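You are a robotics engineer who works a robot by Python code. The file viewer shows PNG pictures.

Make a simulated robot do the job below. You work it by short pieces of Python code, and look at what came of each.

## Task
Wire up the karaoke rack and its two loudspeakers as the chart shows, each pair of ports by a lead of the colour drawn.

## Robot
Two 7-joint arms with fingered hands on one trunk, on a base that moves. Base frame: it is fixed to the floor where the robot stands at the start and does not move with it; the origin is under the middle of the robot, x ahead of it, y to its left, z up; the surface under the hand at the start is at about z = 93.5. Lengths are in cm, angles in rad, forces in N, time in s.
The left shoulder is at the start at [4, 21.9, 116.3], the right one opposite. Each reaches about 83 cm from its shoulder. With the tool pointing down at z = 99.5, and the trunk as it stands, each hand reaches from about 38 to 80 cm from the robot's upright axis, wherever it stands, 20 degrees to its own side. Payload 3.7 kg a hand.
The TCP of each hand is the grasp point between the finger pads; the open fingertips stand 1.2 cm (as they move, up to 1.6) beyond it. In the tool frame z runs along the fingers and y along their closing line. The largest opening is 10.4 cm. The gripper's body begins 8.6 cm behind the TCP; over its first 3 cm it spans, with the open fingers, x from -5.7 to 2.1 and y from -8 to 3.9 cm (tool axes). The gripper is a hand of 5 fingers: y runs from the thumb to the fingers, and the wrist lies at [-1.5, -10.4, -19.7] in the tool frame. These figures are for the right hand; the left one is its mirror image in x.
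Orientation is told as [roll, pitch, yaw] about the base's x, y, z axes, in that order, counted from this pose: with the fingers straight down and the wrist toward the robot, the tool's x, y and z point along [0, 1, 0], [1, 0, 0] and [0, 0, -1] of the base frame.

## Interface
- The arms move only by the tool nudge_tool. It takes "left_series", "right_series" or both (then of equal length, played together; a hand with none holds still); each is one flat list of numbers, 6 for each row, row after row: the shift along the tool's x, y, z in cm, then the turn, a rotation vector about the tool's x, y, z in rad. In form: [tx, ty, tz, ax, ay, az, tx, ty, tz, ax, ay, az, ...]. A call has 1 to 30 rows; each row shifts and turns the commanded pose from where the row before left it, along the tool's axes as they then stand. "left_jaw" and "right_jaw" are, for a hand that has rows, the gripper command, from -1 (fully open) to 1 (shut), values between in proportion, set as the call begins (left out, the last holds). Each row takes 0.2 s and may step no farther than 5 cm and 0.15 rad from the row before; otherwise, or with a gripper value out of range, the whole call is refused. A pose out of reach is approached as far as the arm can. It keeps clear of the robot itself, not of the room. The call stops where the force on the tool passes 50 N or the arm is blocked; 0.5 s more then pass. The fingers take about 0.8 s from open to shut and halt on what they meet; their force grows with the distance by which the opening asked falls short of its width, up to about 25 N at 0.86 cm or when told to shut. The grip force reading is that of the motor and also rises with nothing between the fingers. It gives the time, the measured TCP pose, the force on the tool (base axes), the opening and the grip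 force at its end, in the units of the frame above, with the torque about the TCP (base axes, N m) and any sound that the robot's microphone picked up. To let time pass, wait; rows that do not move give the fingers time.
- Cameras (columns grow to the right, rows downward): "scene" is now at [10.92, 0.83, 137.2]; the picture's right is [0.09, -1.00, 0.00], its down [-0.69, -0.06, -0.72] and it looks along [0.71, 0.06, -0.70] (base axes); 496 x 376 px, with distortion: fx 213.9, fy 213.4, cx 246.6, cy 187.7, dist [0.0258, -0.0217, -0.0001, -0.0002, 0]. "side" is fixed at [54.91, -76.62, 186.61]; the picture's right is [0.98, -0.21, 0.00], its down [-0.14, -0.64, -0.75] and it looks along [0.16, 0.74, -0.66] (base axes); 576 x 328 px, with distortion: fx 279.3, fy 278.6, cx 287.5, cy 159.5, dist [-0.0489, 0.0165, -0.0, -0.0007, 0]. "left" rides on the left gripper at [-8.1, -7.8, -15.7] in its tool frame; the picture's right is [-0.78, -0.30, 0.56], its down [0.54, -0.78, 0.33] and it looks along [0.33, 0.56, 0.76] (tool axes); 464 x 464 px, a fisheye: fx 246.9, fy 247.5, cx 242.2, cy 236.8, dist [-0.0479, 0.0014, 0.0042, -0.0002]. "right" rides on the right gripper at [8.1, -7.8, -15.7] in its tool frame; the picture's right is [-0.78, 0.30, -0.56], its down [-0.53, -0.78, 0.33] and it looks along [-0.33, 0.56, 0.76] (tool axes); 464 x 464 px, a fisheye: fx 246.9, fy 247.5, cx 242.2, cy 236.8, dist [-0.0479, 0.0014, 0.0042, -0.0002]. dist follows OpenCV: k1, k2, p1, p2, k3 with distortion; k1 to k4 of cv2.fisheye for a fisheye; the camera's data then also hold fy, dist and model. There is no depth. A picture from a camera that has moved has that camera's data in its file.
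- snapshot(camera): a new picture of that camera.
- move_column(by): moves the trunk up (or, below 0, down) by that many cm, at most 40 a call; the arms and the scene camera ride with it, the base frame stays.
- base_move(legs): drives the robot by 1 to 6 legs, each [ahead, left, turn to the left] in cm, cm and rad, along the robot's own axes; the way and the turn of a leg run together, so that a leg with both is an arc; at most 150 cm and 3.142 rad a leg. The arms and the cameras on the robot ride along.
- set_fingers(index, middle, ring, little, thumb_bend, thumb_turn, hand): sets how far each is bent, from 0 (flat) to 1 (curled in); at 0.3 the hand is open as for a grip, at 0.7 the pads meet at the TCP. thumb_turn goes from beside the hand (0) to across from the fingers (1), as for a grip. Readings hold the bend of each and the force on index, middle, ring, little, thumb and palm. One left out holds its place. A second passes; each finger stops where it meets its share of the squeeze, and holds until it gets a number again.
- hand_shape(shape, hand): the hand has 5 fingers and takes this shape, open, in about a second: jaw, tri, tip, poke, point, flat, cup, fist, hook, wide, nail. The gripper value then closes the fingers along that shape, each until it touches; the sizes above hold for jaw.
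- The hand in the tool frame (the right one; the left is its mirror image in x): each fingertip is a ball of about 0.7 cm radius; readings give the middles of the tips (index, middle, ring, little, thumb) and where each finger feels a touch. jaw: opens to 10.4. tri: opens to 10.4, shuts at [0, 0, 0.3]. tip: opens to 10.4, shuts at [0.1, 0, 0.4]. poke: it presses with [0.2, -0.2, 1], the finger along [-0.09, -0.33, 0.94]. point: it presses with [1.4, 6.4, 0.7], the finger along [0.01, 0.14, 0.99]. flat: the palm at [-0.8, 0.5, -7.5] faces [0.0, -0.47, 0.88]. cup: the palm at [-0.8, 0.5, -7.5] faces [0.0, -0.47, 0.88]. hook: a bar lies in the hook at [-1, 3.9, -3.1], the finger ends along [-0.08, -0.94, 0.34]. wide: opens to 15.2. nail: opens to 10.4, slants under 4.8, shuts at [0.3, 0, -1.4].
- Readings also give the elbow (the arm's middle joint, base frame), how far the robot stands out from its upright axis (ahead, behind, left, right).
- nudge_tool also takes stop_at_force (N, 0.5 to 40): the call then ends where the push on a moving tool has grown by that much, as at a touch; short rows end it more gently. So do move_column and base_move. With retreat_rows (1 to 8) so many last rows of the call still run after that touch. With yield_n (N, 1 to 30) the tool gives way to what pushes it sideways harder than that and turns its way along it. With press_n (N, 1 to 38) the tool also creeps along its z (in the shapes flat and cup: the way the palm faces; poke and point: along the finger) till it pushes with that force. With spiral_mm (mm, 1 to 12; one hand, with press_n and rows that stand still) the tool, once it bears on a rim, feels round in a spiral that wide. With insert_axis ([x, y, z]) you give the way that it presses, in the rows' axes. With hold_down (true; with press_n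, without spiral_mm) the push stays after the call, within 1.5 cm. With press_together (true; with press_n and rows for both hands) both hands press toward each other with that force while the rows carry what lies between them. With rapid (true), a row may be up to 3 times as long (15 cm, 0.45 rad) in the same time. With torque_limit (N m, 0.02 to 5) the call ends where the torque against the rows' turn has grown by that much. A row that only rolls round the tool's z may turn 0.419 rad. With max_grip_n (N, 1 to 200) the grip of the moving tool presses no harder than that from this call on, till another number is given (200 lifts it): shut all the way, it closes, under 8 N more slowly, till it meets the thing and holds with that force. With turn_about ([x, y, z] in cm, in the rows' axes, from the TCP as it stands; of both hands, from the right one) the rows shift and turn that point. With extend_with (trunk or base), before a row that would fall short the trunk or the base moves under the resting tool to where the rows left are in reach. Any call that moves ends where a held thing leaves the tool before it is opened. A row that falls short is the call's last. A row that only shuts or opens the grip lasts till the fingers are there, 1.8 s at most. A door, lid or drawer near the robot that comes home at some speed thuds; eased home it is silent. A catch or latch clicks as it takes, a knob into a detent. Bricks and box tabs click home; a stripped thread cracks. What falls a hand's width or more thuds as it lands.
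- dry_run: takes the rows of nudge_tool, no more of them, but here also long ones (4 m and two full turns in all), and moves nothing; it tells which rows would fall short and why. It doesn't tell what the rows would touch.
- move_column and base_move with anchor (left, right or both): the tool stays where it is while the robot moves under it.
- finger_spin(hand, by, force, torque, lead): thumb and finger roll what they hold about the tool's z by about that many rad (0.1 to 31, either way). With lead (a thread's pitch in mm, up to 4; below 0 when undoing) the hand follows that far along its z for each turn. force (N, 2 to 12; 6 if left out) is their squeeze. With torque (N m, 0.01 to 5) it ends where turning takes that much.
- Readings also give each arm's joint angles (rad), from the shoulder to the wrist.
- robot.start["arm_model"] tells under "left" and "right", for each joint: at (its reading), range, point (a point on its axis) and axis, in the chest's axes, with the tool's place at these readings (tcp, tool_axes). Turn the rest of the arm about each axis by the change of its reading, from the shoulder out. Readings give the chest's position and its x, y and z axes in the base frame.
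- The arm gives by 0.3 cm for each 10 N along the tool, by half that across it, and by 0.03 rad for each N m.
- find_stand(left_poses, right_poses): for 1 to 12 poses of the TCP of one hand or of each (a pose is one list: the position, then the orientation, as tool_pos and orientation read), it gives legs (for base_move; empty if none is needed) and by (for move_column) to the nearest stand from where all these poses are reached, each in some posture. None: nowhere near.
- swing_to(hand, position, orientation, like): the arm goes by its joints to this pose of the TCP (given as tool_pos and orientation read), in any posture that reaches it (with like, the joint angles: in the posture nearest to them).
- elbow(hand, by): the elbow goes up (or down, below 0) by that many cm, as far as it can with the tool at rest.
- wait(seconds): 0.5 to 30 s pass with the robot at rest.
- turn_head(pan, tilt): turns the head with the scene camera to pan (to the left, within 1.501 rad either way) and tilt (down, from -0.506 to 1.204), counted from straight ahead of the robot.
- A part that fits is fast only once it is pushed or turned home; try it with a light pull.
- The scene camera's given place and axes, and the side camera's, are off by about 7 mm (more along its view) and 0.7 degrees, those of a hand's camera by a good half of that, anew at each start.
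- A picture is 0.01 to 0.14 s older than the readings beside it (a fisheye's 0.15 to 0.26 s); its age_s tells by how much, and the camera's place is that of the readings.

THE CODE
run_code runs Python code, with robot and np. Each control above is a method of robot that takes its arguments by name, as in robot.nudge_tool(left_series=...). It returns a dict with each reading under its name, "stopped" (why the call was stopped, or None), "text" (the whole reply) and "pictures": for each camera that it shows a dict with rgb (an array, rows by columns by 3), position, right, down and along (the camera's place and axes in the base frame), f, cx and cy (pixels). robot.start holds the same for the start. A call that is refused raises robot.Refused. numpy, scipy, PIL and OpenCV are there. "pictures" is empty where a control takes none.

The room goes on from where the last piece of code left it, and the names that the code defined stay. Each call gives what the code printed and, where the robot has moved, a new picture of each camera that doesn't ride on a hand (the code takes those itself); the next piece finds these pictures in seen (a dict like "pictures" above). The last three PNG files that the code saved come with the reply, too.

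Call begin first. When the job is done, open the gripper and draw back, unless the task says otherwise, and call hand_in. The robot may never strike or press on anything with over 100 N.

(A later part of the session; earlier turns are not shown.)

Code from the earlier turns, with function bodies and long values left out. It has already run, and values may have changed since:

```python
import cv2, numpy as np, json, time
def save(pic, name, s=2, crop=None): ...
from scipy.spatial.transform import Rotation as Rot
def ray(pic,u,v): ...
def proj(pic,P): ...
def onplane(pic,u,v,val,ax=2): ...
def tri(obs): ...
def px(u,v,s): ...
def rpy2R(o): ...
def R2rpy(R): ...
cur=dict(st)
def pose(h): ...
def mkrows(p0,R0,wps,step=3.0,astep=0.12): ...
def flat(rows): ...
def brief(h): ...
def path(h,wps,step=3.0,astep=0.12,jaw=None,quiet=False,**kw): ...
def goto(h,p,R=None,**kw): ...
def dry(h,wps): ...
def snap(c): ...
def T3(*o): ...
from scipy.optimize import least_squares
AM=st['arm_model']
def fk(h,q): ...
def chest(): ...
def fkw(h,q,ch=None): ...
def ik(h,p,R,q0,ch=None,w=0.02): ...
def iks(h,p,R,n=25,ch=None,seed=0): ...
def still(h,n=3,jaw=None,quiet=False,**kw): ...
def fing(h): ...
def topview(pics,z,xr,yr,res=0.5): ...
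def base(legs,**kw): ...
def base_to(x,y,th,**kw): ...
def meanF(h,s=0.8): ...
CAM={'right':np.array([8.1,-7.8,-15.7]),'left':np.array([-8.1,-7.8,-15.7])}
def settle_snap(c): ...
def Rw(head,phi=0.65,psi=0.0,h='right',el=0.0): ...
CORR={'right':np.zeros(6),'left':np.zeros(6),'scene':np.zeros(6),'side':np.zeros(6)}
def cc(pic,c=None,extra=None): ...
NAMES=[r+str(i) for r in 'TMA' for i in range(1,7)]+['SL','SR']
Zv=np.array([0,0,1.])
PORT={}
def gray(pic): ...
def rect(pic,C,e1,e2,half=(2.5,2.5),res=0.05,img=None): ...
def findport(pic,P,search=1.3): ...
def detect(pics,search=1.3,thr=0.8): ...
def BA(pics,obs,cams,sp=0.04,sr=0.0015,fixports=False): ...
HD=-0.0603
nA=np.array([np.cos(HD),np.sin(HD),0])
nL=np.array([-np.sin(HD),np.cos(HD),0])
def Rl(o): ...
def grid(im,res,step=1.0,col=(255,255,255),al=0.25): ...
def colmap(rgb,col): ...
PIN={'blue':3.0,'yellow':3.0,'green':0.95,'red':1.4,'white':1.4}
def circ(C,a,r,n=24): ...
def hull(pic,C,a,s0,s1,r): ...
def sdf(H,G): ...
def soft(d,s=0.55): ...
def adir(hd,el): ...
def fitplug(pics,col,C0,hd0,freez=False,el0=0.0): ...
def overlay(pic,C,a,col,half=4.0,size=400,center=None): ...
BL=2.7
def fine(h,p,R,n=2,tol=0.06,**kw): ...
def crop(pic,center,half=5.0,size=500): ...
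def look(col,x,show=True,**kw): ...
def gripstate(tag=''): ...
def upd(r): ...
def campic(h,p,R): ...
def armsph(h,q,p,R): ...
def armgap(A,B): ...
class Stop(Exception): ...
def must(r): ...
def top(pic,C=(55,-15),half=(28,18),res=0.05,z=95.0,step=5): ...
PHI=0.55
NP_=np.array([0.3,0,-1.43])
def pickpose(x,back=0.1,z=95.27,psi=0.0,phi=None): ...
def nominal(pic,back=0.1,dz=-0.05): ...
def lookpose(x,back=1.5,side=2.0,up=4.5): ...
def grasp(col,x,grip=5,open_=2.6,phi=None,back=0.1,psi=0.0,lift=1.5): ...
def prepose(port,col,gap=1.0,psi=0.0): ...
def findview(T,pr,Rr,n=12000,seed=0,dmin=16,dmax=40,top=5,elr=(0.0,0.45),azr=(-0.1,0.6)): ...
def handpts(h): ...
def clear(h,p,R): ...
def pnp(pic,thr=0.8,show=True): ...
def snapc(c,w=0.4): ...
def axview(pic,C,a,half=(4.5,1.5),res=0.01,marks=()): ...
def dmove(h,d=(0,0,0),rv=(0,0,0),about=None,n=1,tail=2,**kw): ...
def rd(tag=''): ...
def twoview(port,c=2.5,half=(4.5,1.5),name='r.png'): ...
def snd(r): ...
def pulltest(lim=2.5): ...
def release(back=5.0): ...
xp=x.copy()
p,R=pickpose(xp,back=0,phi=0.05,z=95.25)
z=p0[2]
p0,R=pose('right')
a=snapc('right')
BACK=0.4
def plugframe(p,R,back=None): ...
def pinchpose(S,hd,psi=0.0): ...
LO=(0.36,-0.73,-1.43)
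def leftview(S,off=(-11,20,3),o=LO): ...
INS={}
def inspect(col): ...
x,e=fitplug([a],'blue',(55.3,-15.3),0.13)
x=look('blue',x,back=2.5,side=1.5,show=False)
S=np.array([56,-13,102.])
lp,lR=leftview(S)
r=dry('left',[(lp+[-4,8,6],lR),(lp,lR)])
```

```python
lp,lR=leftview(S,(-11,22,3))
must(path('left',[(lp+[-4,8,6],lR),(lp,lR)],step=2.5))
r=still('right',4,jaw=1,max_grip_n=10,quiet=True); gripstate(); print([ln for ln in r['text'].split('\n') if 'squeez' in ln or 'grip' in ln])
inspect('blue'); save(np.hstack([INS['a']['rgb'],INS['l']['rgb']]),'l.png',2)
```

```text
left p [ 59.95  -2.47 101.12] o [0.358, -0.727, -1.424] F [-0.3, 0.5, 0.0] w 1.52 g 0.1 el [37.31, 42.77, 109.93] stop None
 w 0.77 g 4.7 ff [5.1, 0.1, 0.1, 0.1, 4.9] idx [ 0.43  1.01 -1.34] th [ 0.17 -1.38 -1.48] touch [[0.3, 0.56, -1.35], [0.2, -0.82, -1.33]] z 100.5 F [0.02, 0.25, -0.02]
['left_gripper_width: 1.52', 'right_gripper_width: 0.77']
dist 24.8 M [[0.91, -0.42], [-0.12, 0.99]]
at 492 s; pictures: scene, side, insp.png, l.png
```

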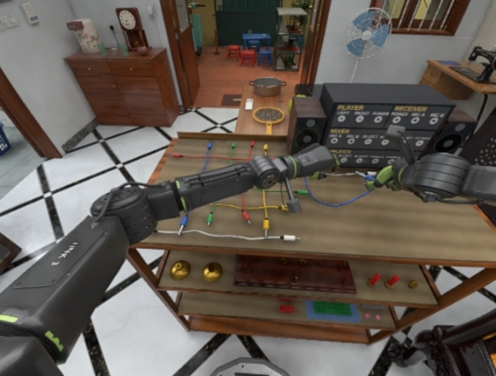

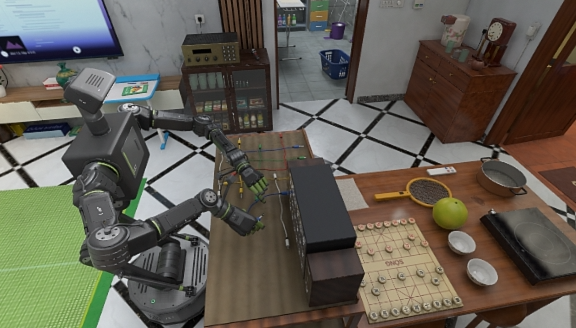

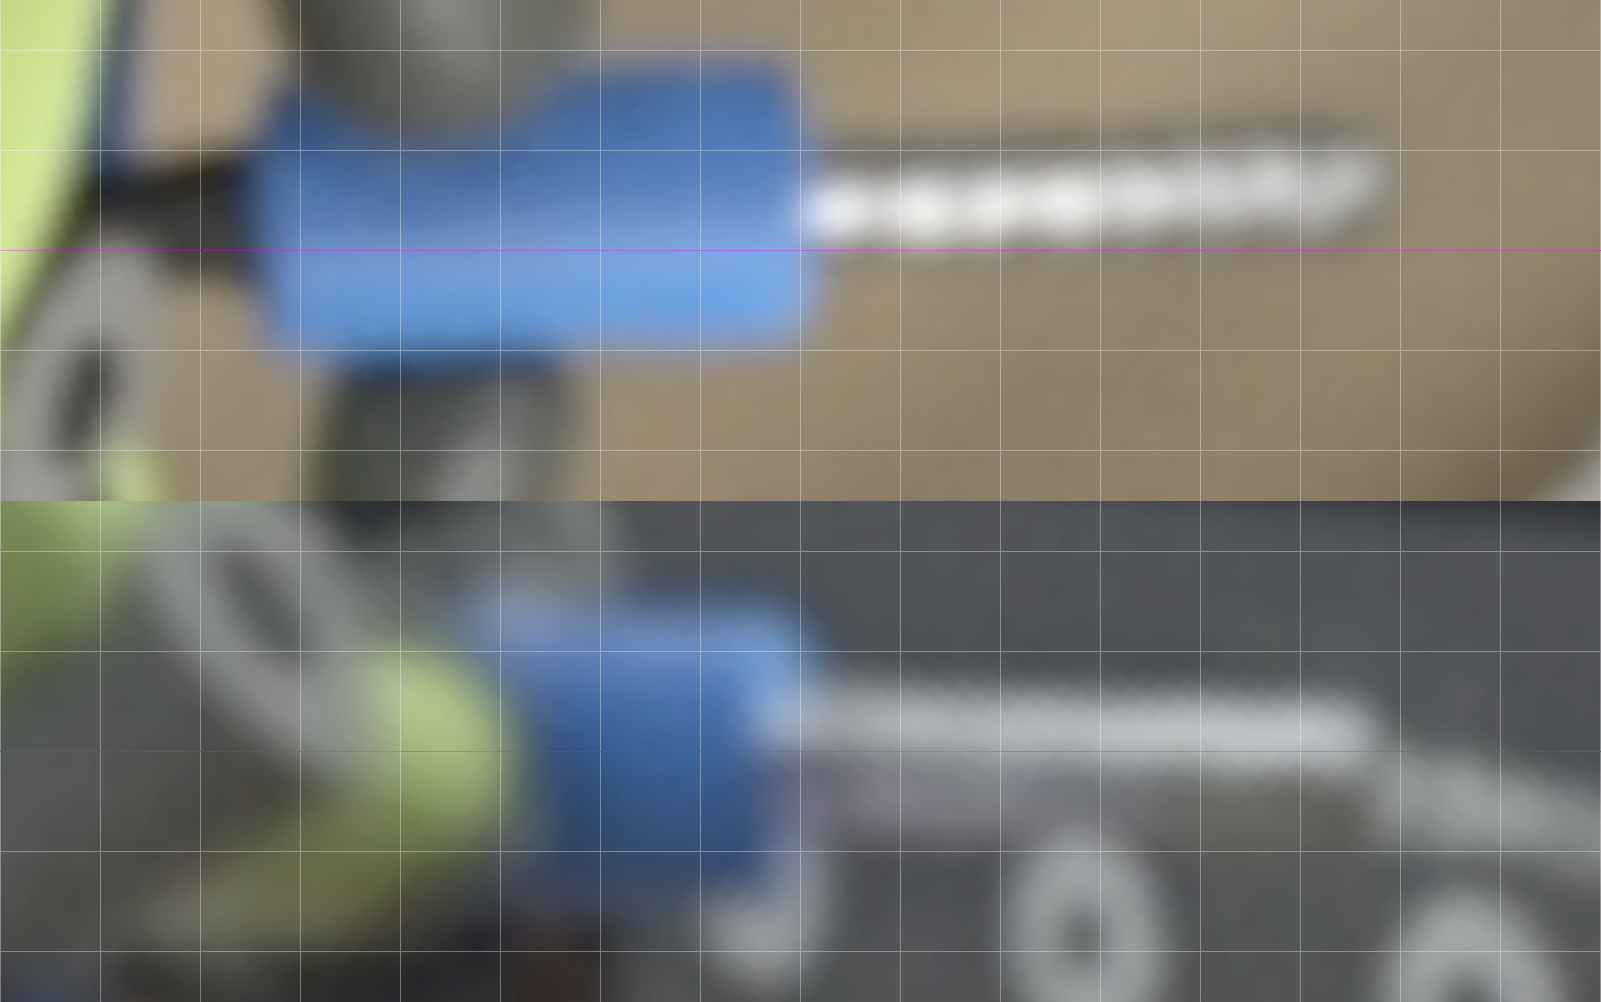

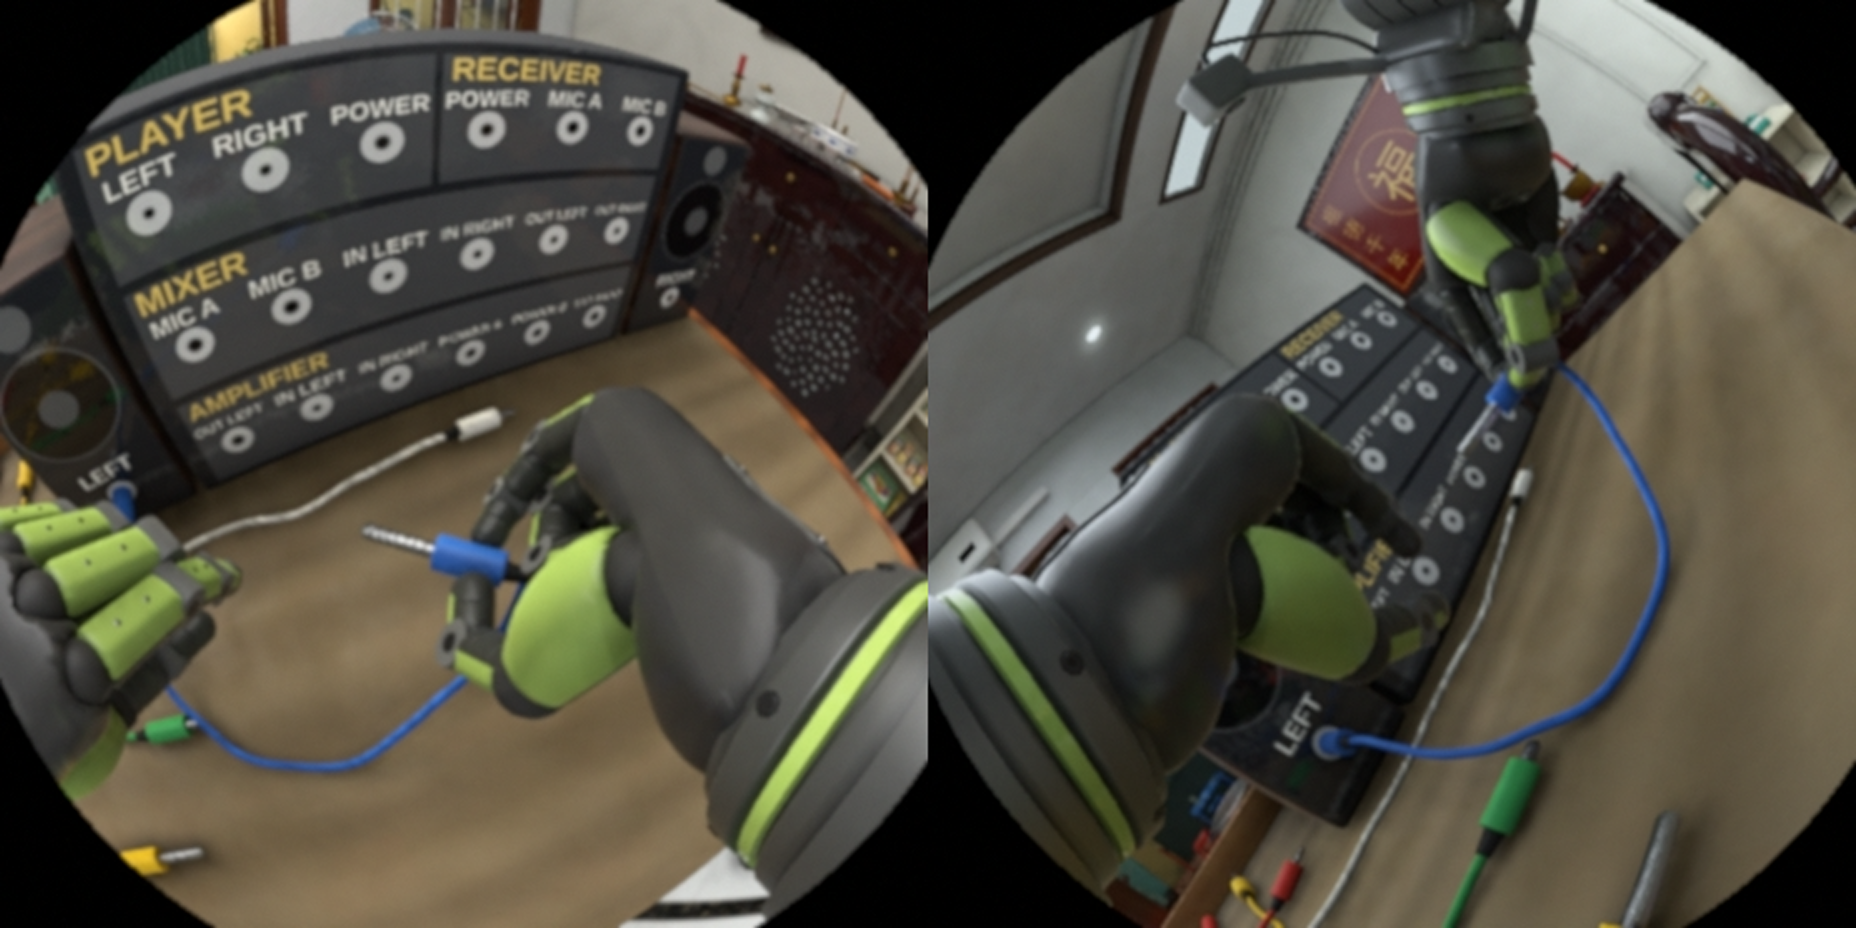

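```python
def camM(q): return np.array([q['right'],q['down'],q['along']]).T
def solve(own,left,s_front=None):
    # own/left: two pixel points on the plug's axis (body centre, pin tip); left rows counted in the whole picture
    I=INS; pl=[]
    for q,t,pts,dy in ((I['a'],I['T'][0],own,0),(I['l'],I['T'][1],left,501)):
        P=[I['C']+I['ax']*(1.5+(u-800)*0.005)+t*(250-(v-dy))*0.005 for u,v in pts]
        n=np.cross(P[0]-q['position'],P[1]-q['position']); pl.append((n/np.linalg.norm(n),q['position'],P))
    d=np.cross(pl[0][0],pl[1][0]); d/=np.linalg.norm(d); d*=np.sign(d@I['ax'])
    o=pl[0][1]; v=pl[0][2][0]-o; k=(pl[1][1]-o)@pl[1][0]/(v@pl[1][0]); Cb=o+k*v
    tip=Cb+d*(BL/2+PIN[I['col']]); B=np.array([I['ax'],I['lf'],I['up']])
    print('in hand: centre',B@(Cb-I['C']),'dir',np.round(B@d,3).tolist(),'tip',B@(tip-I['C']))
    M=camM(I['a']); H.update(tip=M.T@(tip-I['a']['position']),dir=M.T@d,col=I['col'])
    H['tipT']=I['a']['tR'].T@(tip-I['a']['tp']); H['dirT']=I['a']['tR'].T@d
H={}
def tipnow(q): M=camM(q); return q['position']+M@H['tip'],M@H['dir']
def inspose(port,gap,psi=0.0):
    R0=Rw(HD,PHI,psi); d=R0@H['dirT']; c=np.cross(d,nA); R=Rot.from_rotvec(c/max(np.linalg.norm(c),1e-9)*np.arcsin(np.linalg.norm(c))).as_matrix()@R0
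    return PORT[port]-nA*gap-R@H['tipT'],R
def slz(v): return np.array([v@nA,v@nL,v[2]])
def servo(port,gap,n=5,tol=0.06):
    for i in range(n+1):
        q=snapc('right'); tip,d=tipnow(q); e=slz(tip-PORT[port]); p,R=pose('right'); e2=slz(p+R@H['tipT']-PORT[port])
        print(' tip',e,'by readings',e2,'dir',np.round(slz(d)[1:],3).tolist())
        if (np.hypot(e[1],e[2])<tol and abs(e[0]+gap)<0.25) or i==n: break
        g=0.8 if i else 1.0
        dmove('right',d=-g*(e[1]*nL+e[2]*Zv)-(e[0]+gap)*nA,n=2,tail=1)
    return q,e
def showown(q,port,name='r.png'):
    tip,d=tipnow(q); col=H['col']; Cb=tip-d*(PIN[col]+BL/2)
    v1,t1=axview(q,PORT[port]-nA*2.5,nA); 
    save(np.hstack([cv2.resize(v1,None,fx=1.3,fy=1.3),overlay(q,Cb,d,col,size=391,half=3.5,center=tip-d*1.5)]),name,1)
solve([(535,210),(1380,177)],[(535,733),(1380,767)])
LWAIT=((54,24,110),rpy2R((0.2,-0.6,-1.3)))
must(path('left',[(lp+[-3,8,4],lR),LWAIT],step=2.5))
CURP='A1'; p,R=inspose(CURP,1.0); print(clear('right',p+nA*4,R))
must(path('right',[(p-nA*3+Zv*1.5,R),(p,R)],step=1.2,astep=0.08))
q,e=servo(CURP,0.6); gripstate(); showown(q,CURP)
```

```text
in hand: centre [0.15 0.28 0.13] dir [0.999, 0.026, -0.037] tip [ 4.5   0.39 -0.04]
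left p [ 54.3   24.16 110.18] o [0.198, -0.603, -1.306] F [-0.4, -1.0, 0.1] w 1.52 g 0.0 el [28.17, 64.94, 115.88] stop None
(1.1, 2.3)
right p [65.22 -6.02 96.23] o [0.579, -0.004, -1.657] F [-0.4, 0.3, -0.3] w 0.77 g 4.4 el [34.41, -14.15, 122.09] stop None
 tip [-1.02 -0.09 -0.28] by readings [-0.94 -0.   -0.22] dir [-0.001, -0.008]
 tip [-0.6   0.05  0.05] by readings [-0.53  0.09  0.08] dir [-0.001, -0.008]
 tip [-0.61  0.03  0.04] by readings [-0.54  0.07  0.07] dir [-0.001, -0.008]
 w 0.77 g 4.4 ff [5.3, 0.0, 0.1, 0.0, 5.0] idx [ 0.43  1.01 -1.34] th [ 0.35 -1.4  -1.43] touch [[0.28, 0.49, -1.36], [0.31, -0.78, -1.44]] z 96.52 F [-0.34, 0.14, -0.48]
at 502 s; pictures: scene, side, r.png
```

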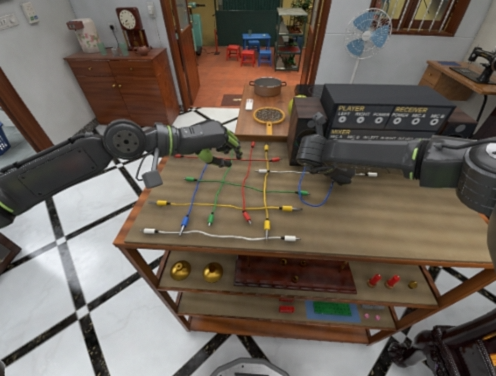

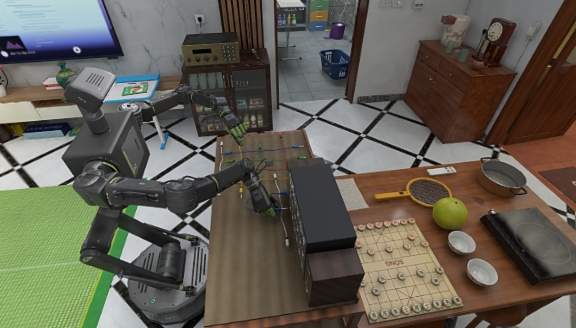

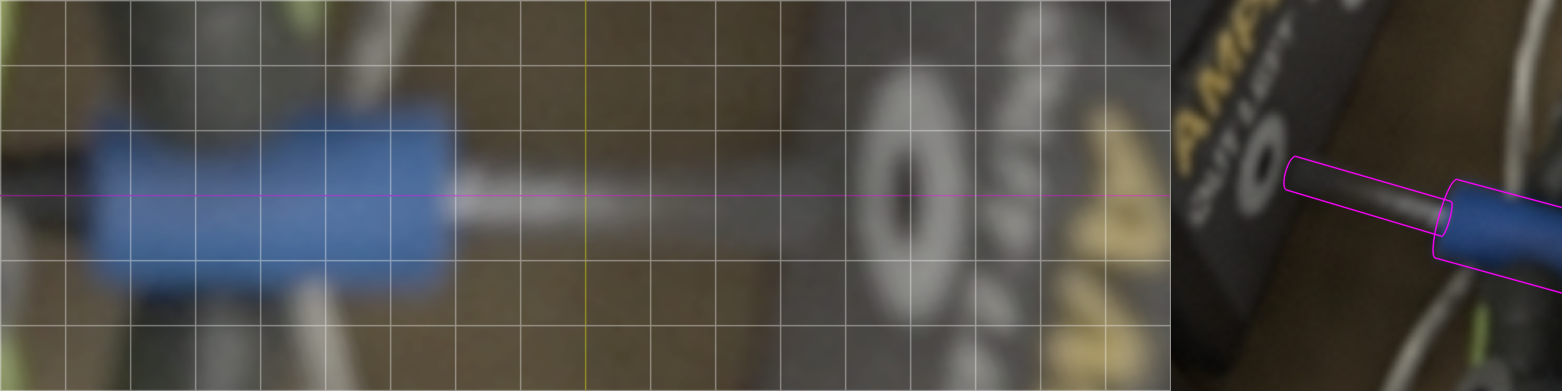

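```python
def tipdepth():
    p,R=pose('right'); return slz(p+R@H['tipT']-PORT[CURP])
def heard(r): return 'snap' in ''.join(ln for ln in r['text'].split('\n') if 'heard' in ln)
def feed(depth,lim=3.0,step=0.1):
    e=tipdepth(); d=depth-e[0]; n=int(min(30,max(1,np.ceil(d/step))))
    r=dmove('right',d=d*nA,n=n,tail=0,stop_at_force=lim); snd(r); s=r['stopped']; F=meanF('right',0.5)
    print('feed',tipdepth(),'F',slz(F),'stopped' if s else ''); return r
def home(maxF=13,extra=0.7):
    L=PIN[H['col']]
    for i in range(25):
        e=tipdepth(); F=slz(np.array(cur['right_mean force']))
        side=np.clip(F[1:]*0.03,-0.08,0.08)*(np.abs(F[1:])>1.0)
        r=dmove('right',d=(0.4 if e[0]<L-1.2 else 0.2)*nA+side[0]*nL+side[1]*Zv,n=2,tail=3); snd(r)
        F=slz(np.array(r['right_mean force'])); print('  ',tipdepth(),'F',F,'w',cur['right_gripper_width'],'g',cur['right_finger_force'])
        if heard(r): return True
        if r['stopped'] or -F[0]>maxF or tipdepth()[0]>L+extra: print('no snap',r['stopped']); return False
feed(1.2)
gripstate()
```

```text
feed [1.08 0.12 0.15] F [-0.85  0.19 -0.23] 
 w 0.78 g 4.2 ff [5.4, 0.0, 0.0, 0.1, 5.4] idx [ 0.43  1.01 -1.34] th [ 0.35 -1.4  -1.43] touch [[0.28, 0.5, -1.32], [0.2, -0.81, -1.38]] z 96.6 F [-0.84, 0.24, -0.23]
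at 507 s; pictures: scene, side
```

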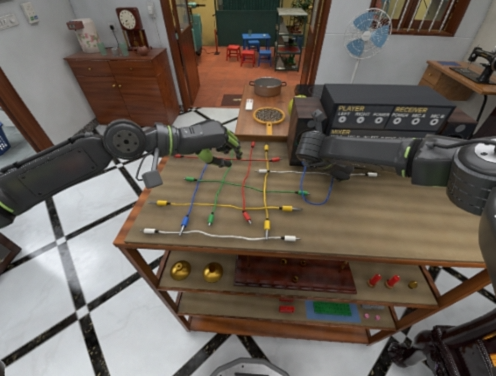

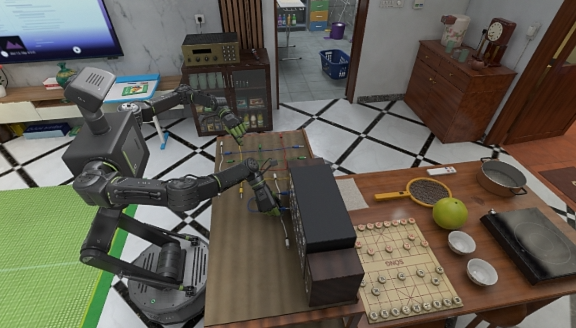

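```python
feed(1.8,lim=4)
r=still('right',3,jaw=0.72,quiet=True); gripstate('eased')
r=still('right',5,jaw=1,max_grip_n=10,quiet=True); gripstate('regrip'); print(tipdepth())
q=snapc('right'); showown(q,CURP)
```

```text
feed [ 1.42 -0.01  0.17] F [-0.64  0.04  0.09] stopped
eased w 1.36 g 0.1 ff [0.0, 0.0, 0.0, 0.0, 0.2] idx [ 0.37  1.42 -1.27] th [ 0.2  -1.62 -1.55] touch [] z 96.61 F [-0.69, 0.1, 0.06]
regrip w 0.77 g 10.4 ff [7.9, 0.0, 0.0, 0.0, 8.3] idx [ 0.3   1.01 -1.4 ] th [ 0.26 -1.23 -1.47] touch [[0.27, 0.47, -1.29], [0.27, -0.8, -1.43]] z 96.61 F [0.28, 0.35, 0.1]
[ 1.46 -0.01  0.16]
at 513 s; pictures: scene, side, r.png
```

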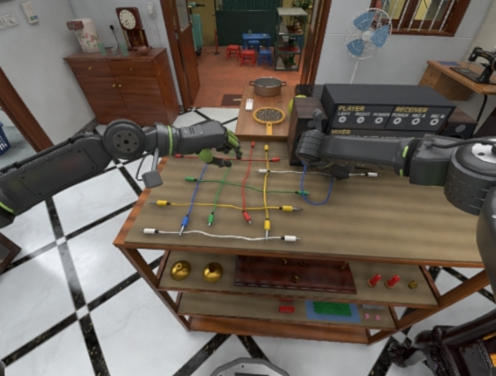

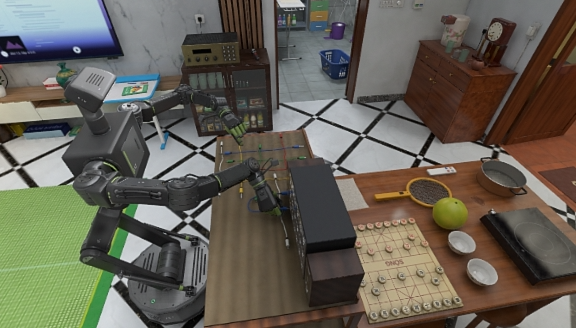

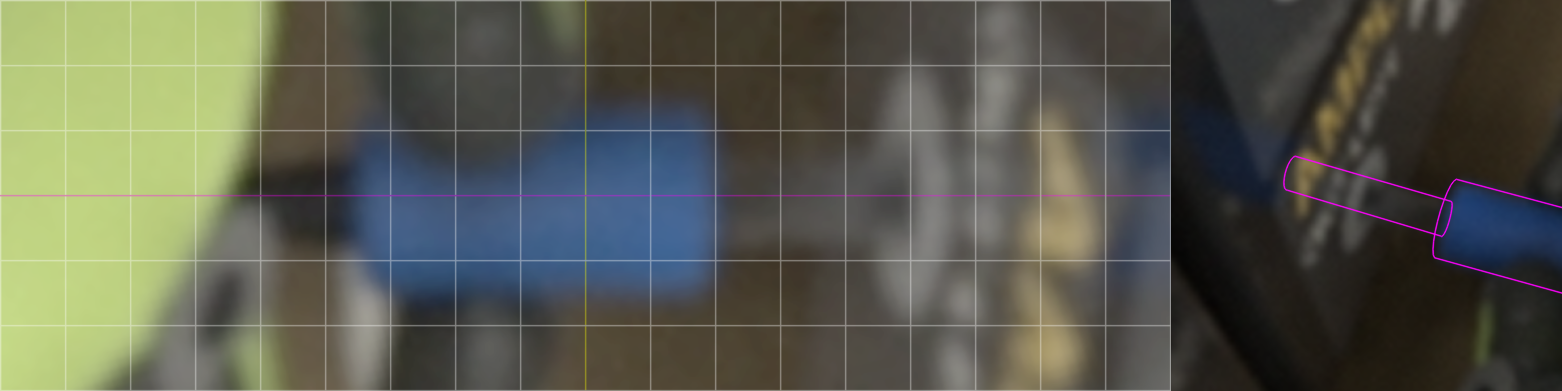

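```python
ok=home()
if ok:
    pulltest(); dmove('right',d=0.15*nA); release()
    q=snapc('right'); save(np.hstack([axview(q,PORT[CURP]-nA*2.0,nA)[0],cv2.resize(q['rgb'],(301,301))]),'r.png',1.5)
```

```text
[1.84 0.03 0.14] F [-3.25 -0.5   0.32] w 0.77 g 10.0
   [ 1.92 -0.02  0.2 ] F [-4.09 -0.01  0.14] w 0.77 g 9.0
   [2.03 0.03 0.14] F [-6.21  0.09  0.53] w 0.8 g 10.0
   [2.23 0.08 0.12] F [-7.79  0.97  0.5 ] w 0.79 g 9.7
   [2.35 0.13 0.19] F [-9.18  0.47  0.38] w 0.8 g 10.6
   [2.46 0.05 0.21] F [-10.1    0.86   0.14] w 0.82 g 10.1
   [2.55 0.18 0.13] F [-11.91   1.7    0.31] w 0.83 g 9.9
   [2.89 0.06 0.11] F [-7.72  0.47  0.23] w 0.82 g 9.7
   [3.21 0.08 0.06] F [-8.55  1.15  0.11] w 0.82 g 10.2
   [3.32 0.02 0.12] F [-8.26  0.48  0.46] w 0.82 g 9.4
   SOUND ['heard: snap']
   [3.48 0.14 0.12] F [-8.21  0.99  0.26] w 0.82 g 10.3
pull s,l,z [-0.99 -0.11 -1.33] rot [-0.009, -0.027, -0.026] F [3.76, 0.47, -0.04] None
open w 2.53 g 0.1 ff [0.0, 0.8, 0.1, 0.1, 0.1] idx [ 0.21  2.01 -1.38] th [ 0.2  -2.01 -1.45] touch [[-1.34, -0.08, -2.53]] z 96.63 F [0.12, 0.31, 0.21]
at 535 s; pictures: scene, side, r.png
```

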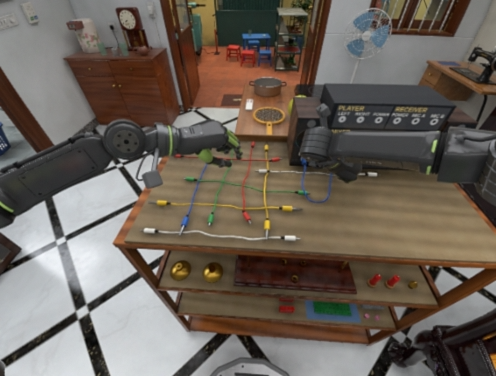

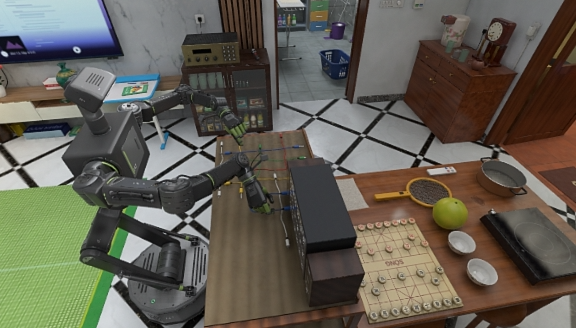

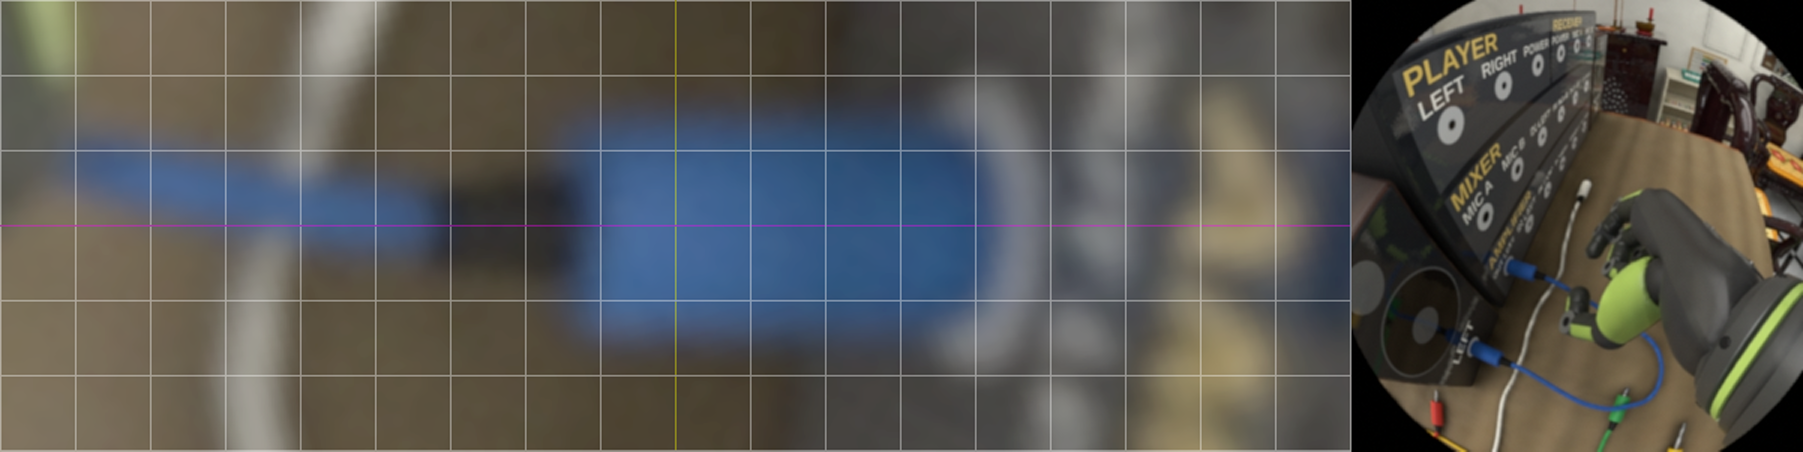

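```python
RPARK=((48,-24,112),Rw(0.6,PHI))
goto('right',*RPARK,step=2.5)
LPARK=((40,52,122),rpy2R((0,-0.3,-0.6)))
goto('left',*LPARK,step=2.5)
upd(robot.turn_head(pan=-0.1,tilt=0.8))
sc=snap('scene')
ob=[(PORT[n],f[0]) for n in NAMES for f in [findport(cc(sc),PORT[n],1.6)] if f and f[1]>0.6]
known=[('white',(66.63,-19.67),-1.6)]
P=np.array([o[0] for o in ob]); U=np.array([o[1] for o in ob])
f=lambda e: np.r_[((proj(cc(sc,e),P)-U)/0.3).ravel(),e/np.array([.5,.5,.7]+[.012]*3)]
s=least_squares(f,np.zeros(6),loss='soft_l1'); CORR['scene']=s.x; print(len(ob),np.round(s.x,4).tolist(),np.sqrt(np.mean(s.fun[:-6]**2))*.3)
def overview(name='t.png',C=(63,3),half=(50,28),res=0.055):
    q=cc(snap('scene')); save(top(q,C,half,res,z=95.1),name,1); return q
q=overview()
```

```text
right p [ 47.95 -23.8  111.63] o [0.565, 0.002, -0.969] F [-0.3, 0.2, -0.5] w 2.5 g 0.1 el [6.22, -33.93, 121.02] stop None
left p [ 40.07  52.07 122.15] o [-0.005, -0.304, -0.598] F [-0.8, 0.2, 0.3] w 1.52 g 0.1 el [6.36, 73.3, 120.99] stop None
20 [-0.4227, -0.032, -0.808, -0.0048, -0.0088, -0.0031] 0.07534564317873367
at 542 s; pictures: scene, side, t.png
```

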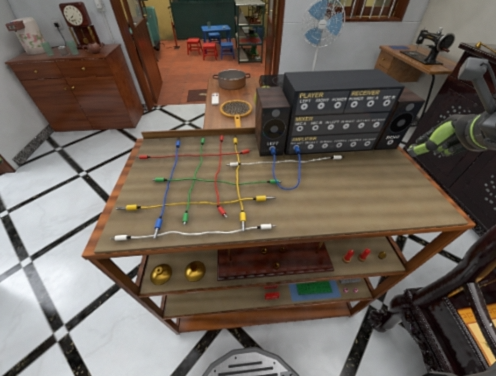

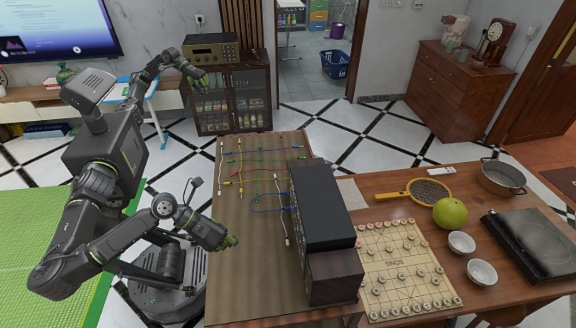

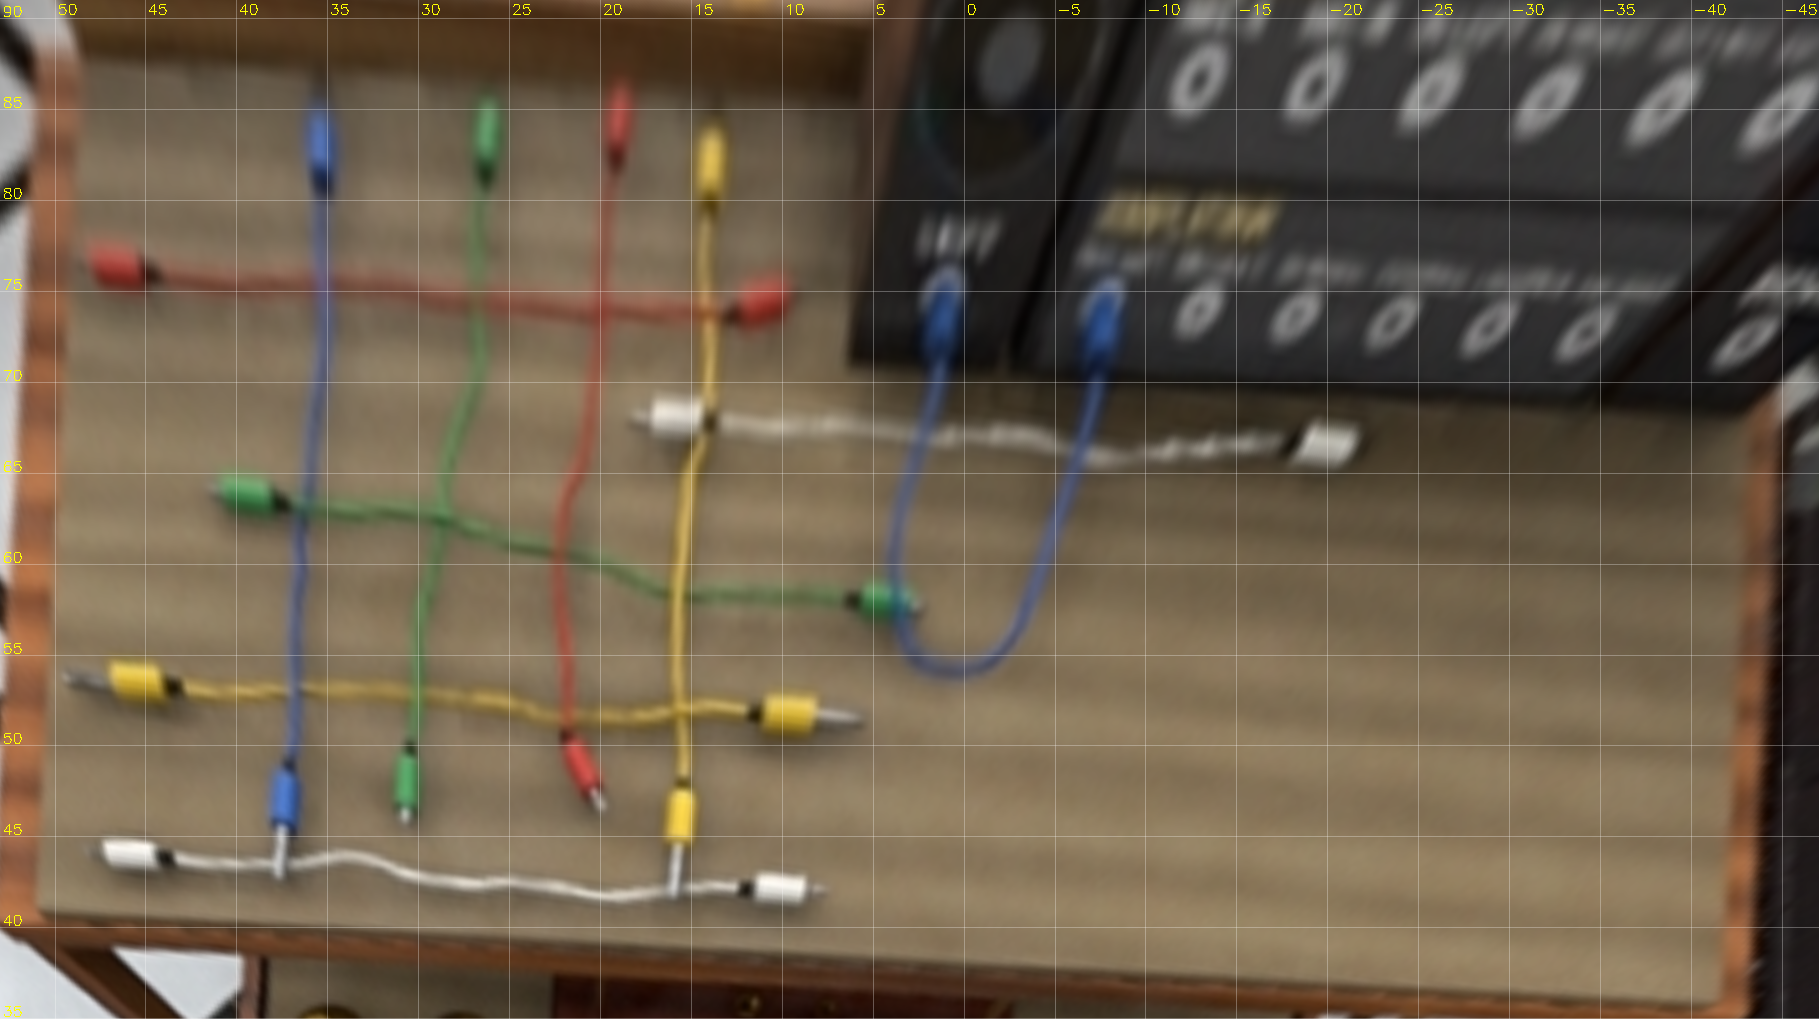

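```python
def chestat(bx,by,th,cz=None):
    return (np.array([bx,by,cur['chest position'][2] if cz is None else cz]),Rot.from_euler('z',th).as_matrix())
def track(h,q,wps,ch,n=8):
    p,R,_=fkw(h,q,ch); worst=0; lo,hi=np.array(AM[h]['range']).T; mm=9
    for p1,R1 in wps:
        rv=Rot.from_matrix(R.T@R1).as_rotvec()
        for t in np.linspace(0,1,n+1)[1:]:
            q,e=ik(h,p+(np.array(p1)-p)*t,R@Rot.from_rotvec(rv*t).as_matrix(),q,ch,w=0.05); worst=max(worst,e); mm=min(mm,np.min(np.minimum(q-lo,hi-q)))
        p,R=np.array(p1),R1
    return q,round(worst,2),round(float(mm),2)
print(cur['right_joint angles'],cur['chest position'])
q0=np.array(cur['right_joint angles'])
xb=np.array([47.2,37.4,95.25,3.09,0]); pk=pickpose(xb,back=BACK)
for b in [(2,20,0),(2,35,0),(2,45,0),(2,20,0.4),(2,30,0.4),(2,10,0.7),(2,20,0.7),(2,30,0.7)]:
    ch=chestat(*b)
    for mid in (1.2,):
        q,w,m=track('right',q0,[((50,25,108),Rw(mid,PHI)),(pk[0]+[0,0,5],pk[1]),pk],ch)
        q2,w2,m2=track('right',q,[((55,30,125),Rw(2.0,PHI)),((55,5,125),Rw(0.8,PHI))],ch)
        print(b,q,w,m,'| back',q2,w2,m2)
```

```text
[2.175, 1.545, -1.911, 2.082, -2.054, 1.244, -1.438] [2.16, 19.77, 119.93]
(2, 20, 0) [ 1.28  0.05 -1.39  1.32 -1.57  1.04 -3.  ] 8.67 0.0 | back [ 1.94  0.71 -1.32  1.85 -1.96  1.72 -1.15] 0.0 0.11
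(2, 35, 0) [ 1.2   0.4  -1.26  1.61 -1.57  1.22 -3.  ] 9.76 0.0 | back [ 1.75  1.04 -1.08  1.82 -1.97  1.65 -1.54] 0.0 0.08
(2, 45, 0) [ 1.12  0.59 -1.12  1.74 -1.57  1.36 -3.  ] 11.71 0.0 | back [ 1.61  1.18 -0.9   1.67 -1.96  1.59 -1.83] 0.0 0.05
(2, 20, 0.4) [ 1.12  0.52 -1.16  1.56 -1.57  1.14 -3.  ] 5.33 0.0 | back [ 1.91  1.2  -1.13  2.13 -1.93  2.01 -1.12] 0.0 0.0
(2, 30, 0.4) [ 0.97  0.74 -0.97  1.77 -1.57  1.27 -3.  ] 6.27 0.0 | back [ 1.53  1.47 -0.69  2.11 -1.93  1.92 -1.42] 0.0 0.09
(2, 10, 0.7) [ 1.06  0.64 -1.05  1.5  -1.57  1.09 -3.  ] 3.28 0.0 | back [ 2.77  1.24 -2.04  2.23 -1.73  2.01 -0.8 ] 0.0 0.0
(2, 20, 0.7) [ 0.83  0.86 -0.81  1.76 -1.57  1.19 -3.  ] 3.65 0.0 | back [ 0.91  1.85 -0.1   2.28 -1.72  1.9  -1.11] 0.0 0.0
(2, 30, 0.7) [ 0.45  0.99 -0.37  1.96 -1.57  1.36 -3.  ] 5.17 0.0 | back [-1.15  1.23  2.19  2.2  -1.86  2.01 -1.55] 0.6 0.0
at 542 s; pictures: none, as the robot has not moved
```

```python
qB=q0.copy(); qB[4]+=np.pi; qB[5]*=-1; qB[6]+=np.pi
print(qB,fkw('right',qB)[0],fkw('right',q0)[0])
def ikm(h,p,R,q,ch):
    lo,hi=np.array(AM[h]['range']).T
    def f(z):
        a,b,_=fkw(h,z,ch); return np.r_[a-p,20*Rot.from_matrix(R.T@b).as_rotvec(),0.02*(z-q),0.3*np.maximum(0,0.35-np.minimum(z-lo,hi-z))]
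    s=least_squares(f,np.clip(q,lo+1e-3,hi-1e-3),bounds=(lo,hi)); return s.x,round(float(np.linalg.norm(s.fun[:6])),2),round(float(np.min(np.minimum(s.x-lo,hi-s.x))),2)
for b in [(2,20,-0.05),(2,30,-0.05)]:
    ch=chestat(*b)
    q,w,m=track('right',qB,[((50,25,108),Rw(1.2,PHI)),(pk[0]+[0,0,5],pk[1]),pk],ch); print(b,'pick',q,w,m)
    q2,w2,m2=track('right',q,[((55,30,125),Rw(2.0,PHI)),((55,5,125),Rw(0.8,PHI))],ch); print('  back',q2,w2,m2)
    for n in ('SR','A5','A2','M6','M1','T6','T1'):
        p,R=pinchpose(PORT[n]-nA*1.8,HD); z,e,m=ikm('right',p,R,q2,ch); print('  ',n,z,e,m,fkw('right',z,ch)[2][3])
```

```text
[ 2.17  1.54 -1.91  2.08  1.09 -1.24  1.7 ] [ 47.62 -24.01 111.81] [ 47.63 -24.01 111.82]
(2, 20, -0.05) pick [ 1.38 -0.4  -1.57  0.27  2.28 -1.4  -0.83] 0.25 0.0
  back [ 2.71  0.44 -2.38  1.8   1.72 -0.95  2.07] 0.0 0.19
   SR [ 1.67  0.72 -2.22  0.75  1.21 -0.86  2.15] 0.0 0.35 [ 28.75 -22.96 121.17]
   A5 [ 1.74  0.62 -2.22  1.08  1.07 -1.11  2.5 ] 0.0 0.35 [ 30.42 -20.6  123.31]
   A2 [ 1.68  0.38 -2.08  1.12  1.04 -1.36  2.67] 0.0 0.33 [ 34.21 -13.85 122.44]
   M6 [ 1.87  0.7  -2.22  1.04  1.15 -1.12  2.29] 0.0 0.35 [ 28.33 -22.51 126.31]
   M1 [ 1.88  0.24 -2.22  1.1   1.29 -1.4   2.66] 0.0 0.34 [ 34.49  -9.64 128.36]
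   T6 [ 2.    0.68 -2.22  1.    1.24 -1.19  2.17] 0.0 0.35 [ 27.65 -22.04 129.48]
   T1 [ 2.01  0.23 -2.22  1.07  1.39 -1.45  2.55] 0.0 0.35 [ 33.27  -9.23 132.12]
(2, 30, -0.05) pick [ 1.34  0.02 -1.47  0.83  2.16 -1.36 -0.7 ] 0.0 0.24
  back [ 2.31  0.9  -1.83  1.81  1.39 -1.34  1.83] 0.0 0.53
   SR [ 1.44  0.62 -1.92  0.13  1.42 -0.68  1.58] 1.78 0.1 [ 30.56 -10.23 115.85]
   A5 [ 1.63  0.71 -2.06  0.82  1.07 -0.97  2.21] 0.0 0.5 [ 28.92 -12.78 120.48]
   A2 [ 1.67  0.56 -2.07  1.08  0.99 -1.24  2.53] 0.0 0.47 [ 31.71  -8.89 121.87]
   M6 [ 1.72  0.73 -2.03  0.67  1.19 -0.98  1.93] 0.0 0.54 [ 28.37 -13.23 122.81]
   M1 [ 1.8   0.49 -2.05  1.13  1.08 -1.38  2.51] 0.0 0.5 [ 32.28  -6.94 125.79]
   T6 [ 1.84  0.71 -2.    0.61  1.23 -1.07  1.8 ] 0.0 0.56 [ 28.38 -12.6  125.8 ]
   T1 [ 1.92  0.48 -2.03  1.1   1.15 -1.45  2.39] 0.0 0.54 [ 31.53  -6.61 129.18]
at 542 s; pictures: none, as the robot has not moved
```

```python
Rf=Rw(1.2,PHI); pf=np.array([46,-2,122.])
must(goto('right',pf,Rf,step=2.5)); qn=np.array(cur['right_joint angles']); qB=qn.copy(); qB[4]+=np.pi; qB[5]*=-1; qB[6]+=np.pi; print(qn,qB)
try:
    upd(robot.swing_to(hand='right',position=pf.tolist(),orientation=R2rpy(Rf).tolist(),like=qB.tolist())); brief('right'); print(cur['right_joint angles'])
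except robot.Refused as e: print(e)
```

```text
right p [ 46.29  -2.26 121.87] o [0.543, 0.003, -0.372] F [0.1, -0.1, 0.8] w 2.5 g 0.0 el [14.65, -31.04, 129.7] stop None
[ 2.34  1.16 -1.78  2.12 -1.59  1.21 -1.6 ] [ 2.34  1.16 -1.78  2.12  1.55 -1.21  1.54]
right p [ 46.04  -2.06 121.99] o [0.551, 0.004, -0.373] F [0.7, -0.3, 0.1] w 2.5 g 0.1 el [15.14, -31.24, 128.74] stop None
[2.241, 1.169, -1.665, 2.129, 1.534, -1.246, 1.546]
at 550 s; pictures: scene, side
```

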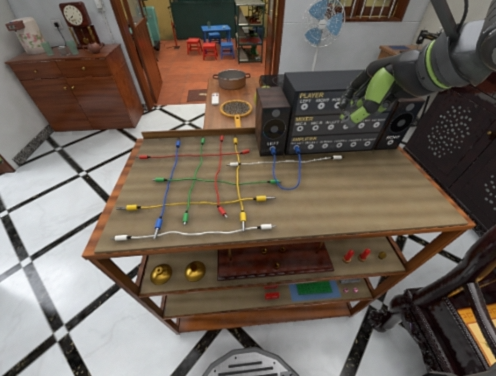

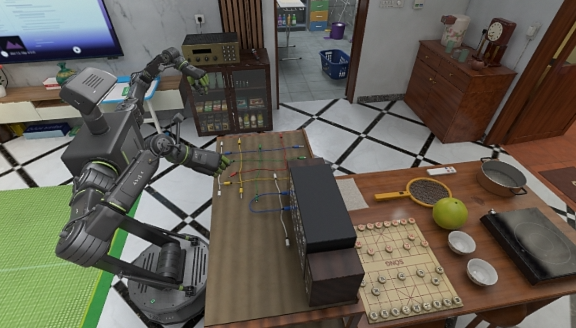

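```python
base_to(3,36,-0.05)
def lookpose(x,back=2.5,side=1.5,up=4.5):
    p,R=pickpose(x); a=adir(x[3],0); return p-a*back-R[:,1]*side+Zv*up,R
lp,lR=lookpose(xb)
r=dry('right',[((50,28,110),Rw(2.0,PHI)),(lp,lR),pickpose(xb,back=BACK)])
if 'every row' in r['text']:
    must(path('right',[((50,28,110),Rw(2.0,PHI)),(lp,lR)],step=2.5)); print(cur['right_joint angles'])
    x=look('blue',xb)
```

```text
base [2.93, 36.45, -0.045] None [50.4, 31.8, 60.2, 56.9]
every row is in reach
right fingertips at the last pose, as now bent (base frame): [[47.8, 39.4, 95.2], [50.3, 37.0, 97.4], [52.1, 36.5, 97.4], [53.4, 36.3, 97.3], [47.6, 35.4, 95.3]]
right p [49.27 35.81 98.49] o [0.554, -0.002, 1.517] F [-0.4, 0.3, -0.5] w 2.5 g 0.0 el [36.63, 7.02, 115.59] stop None
[1.429, 0.251, -1.491, 1.011, 2.253, -1.431, -0.695]
plug [47.12 37.28 95.25  3.05  0.  ] 0.076
at 558 s; pictures: scene, side, look.png
```

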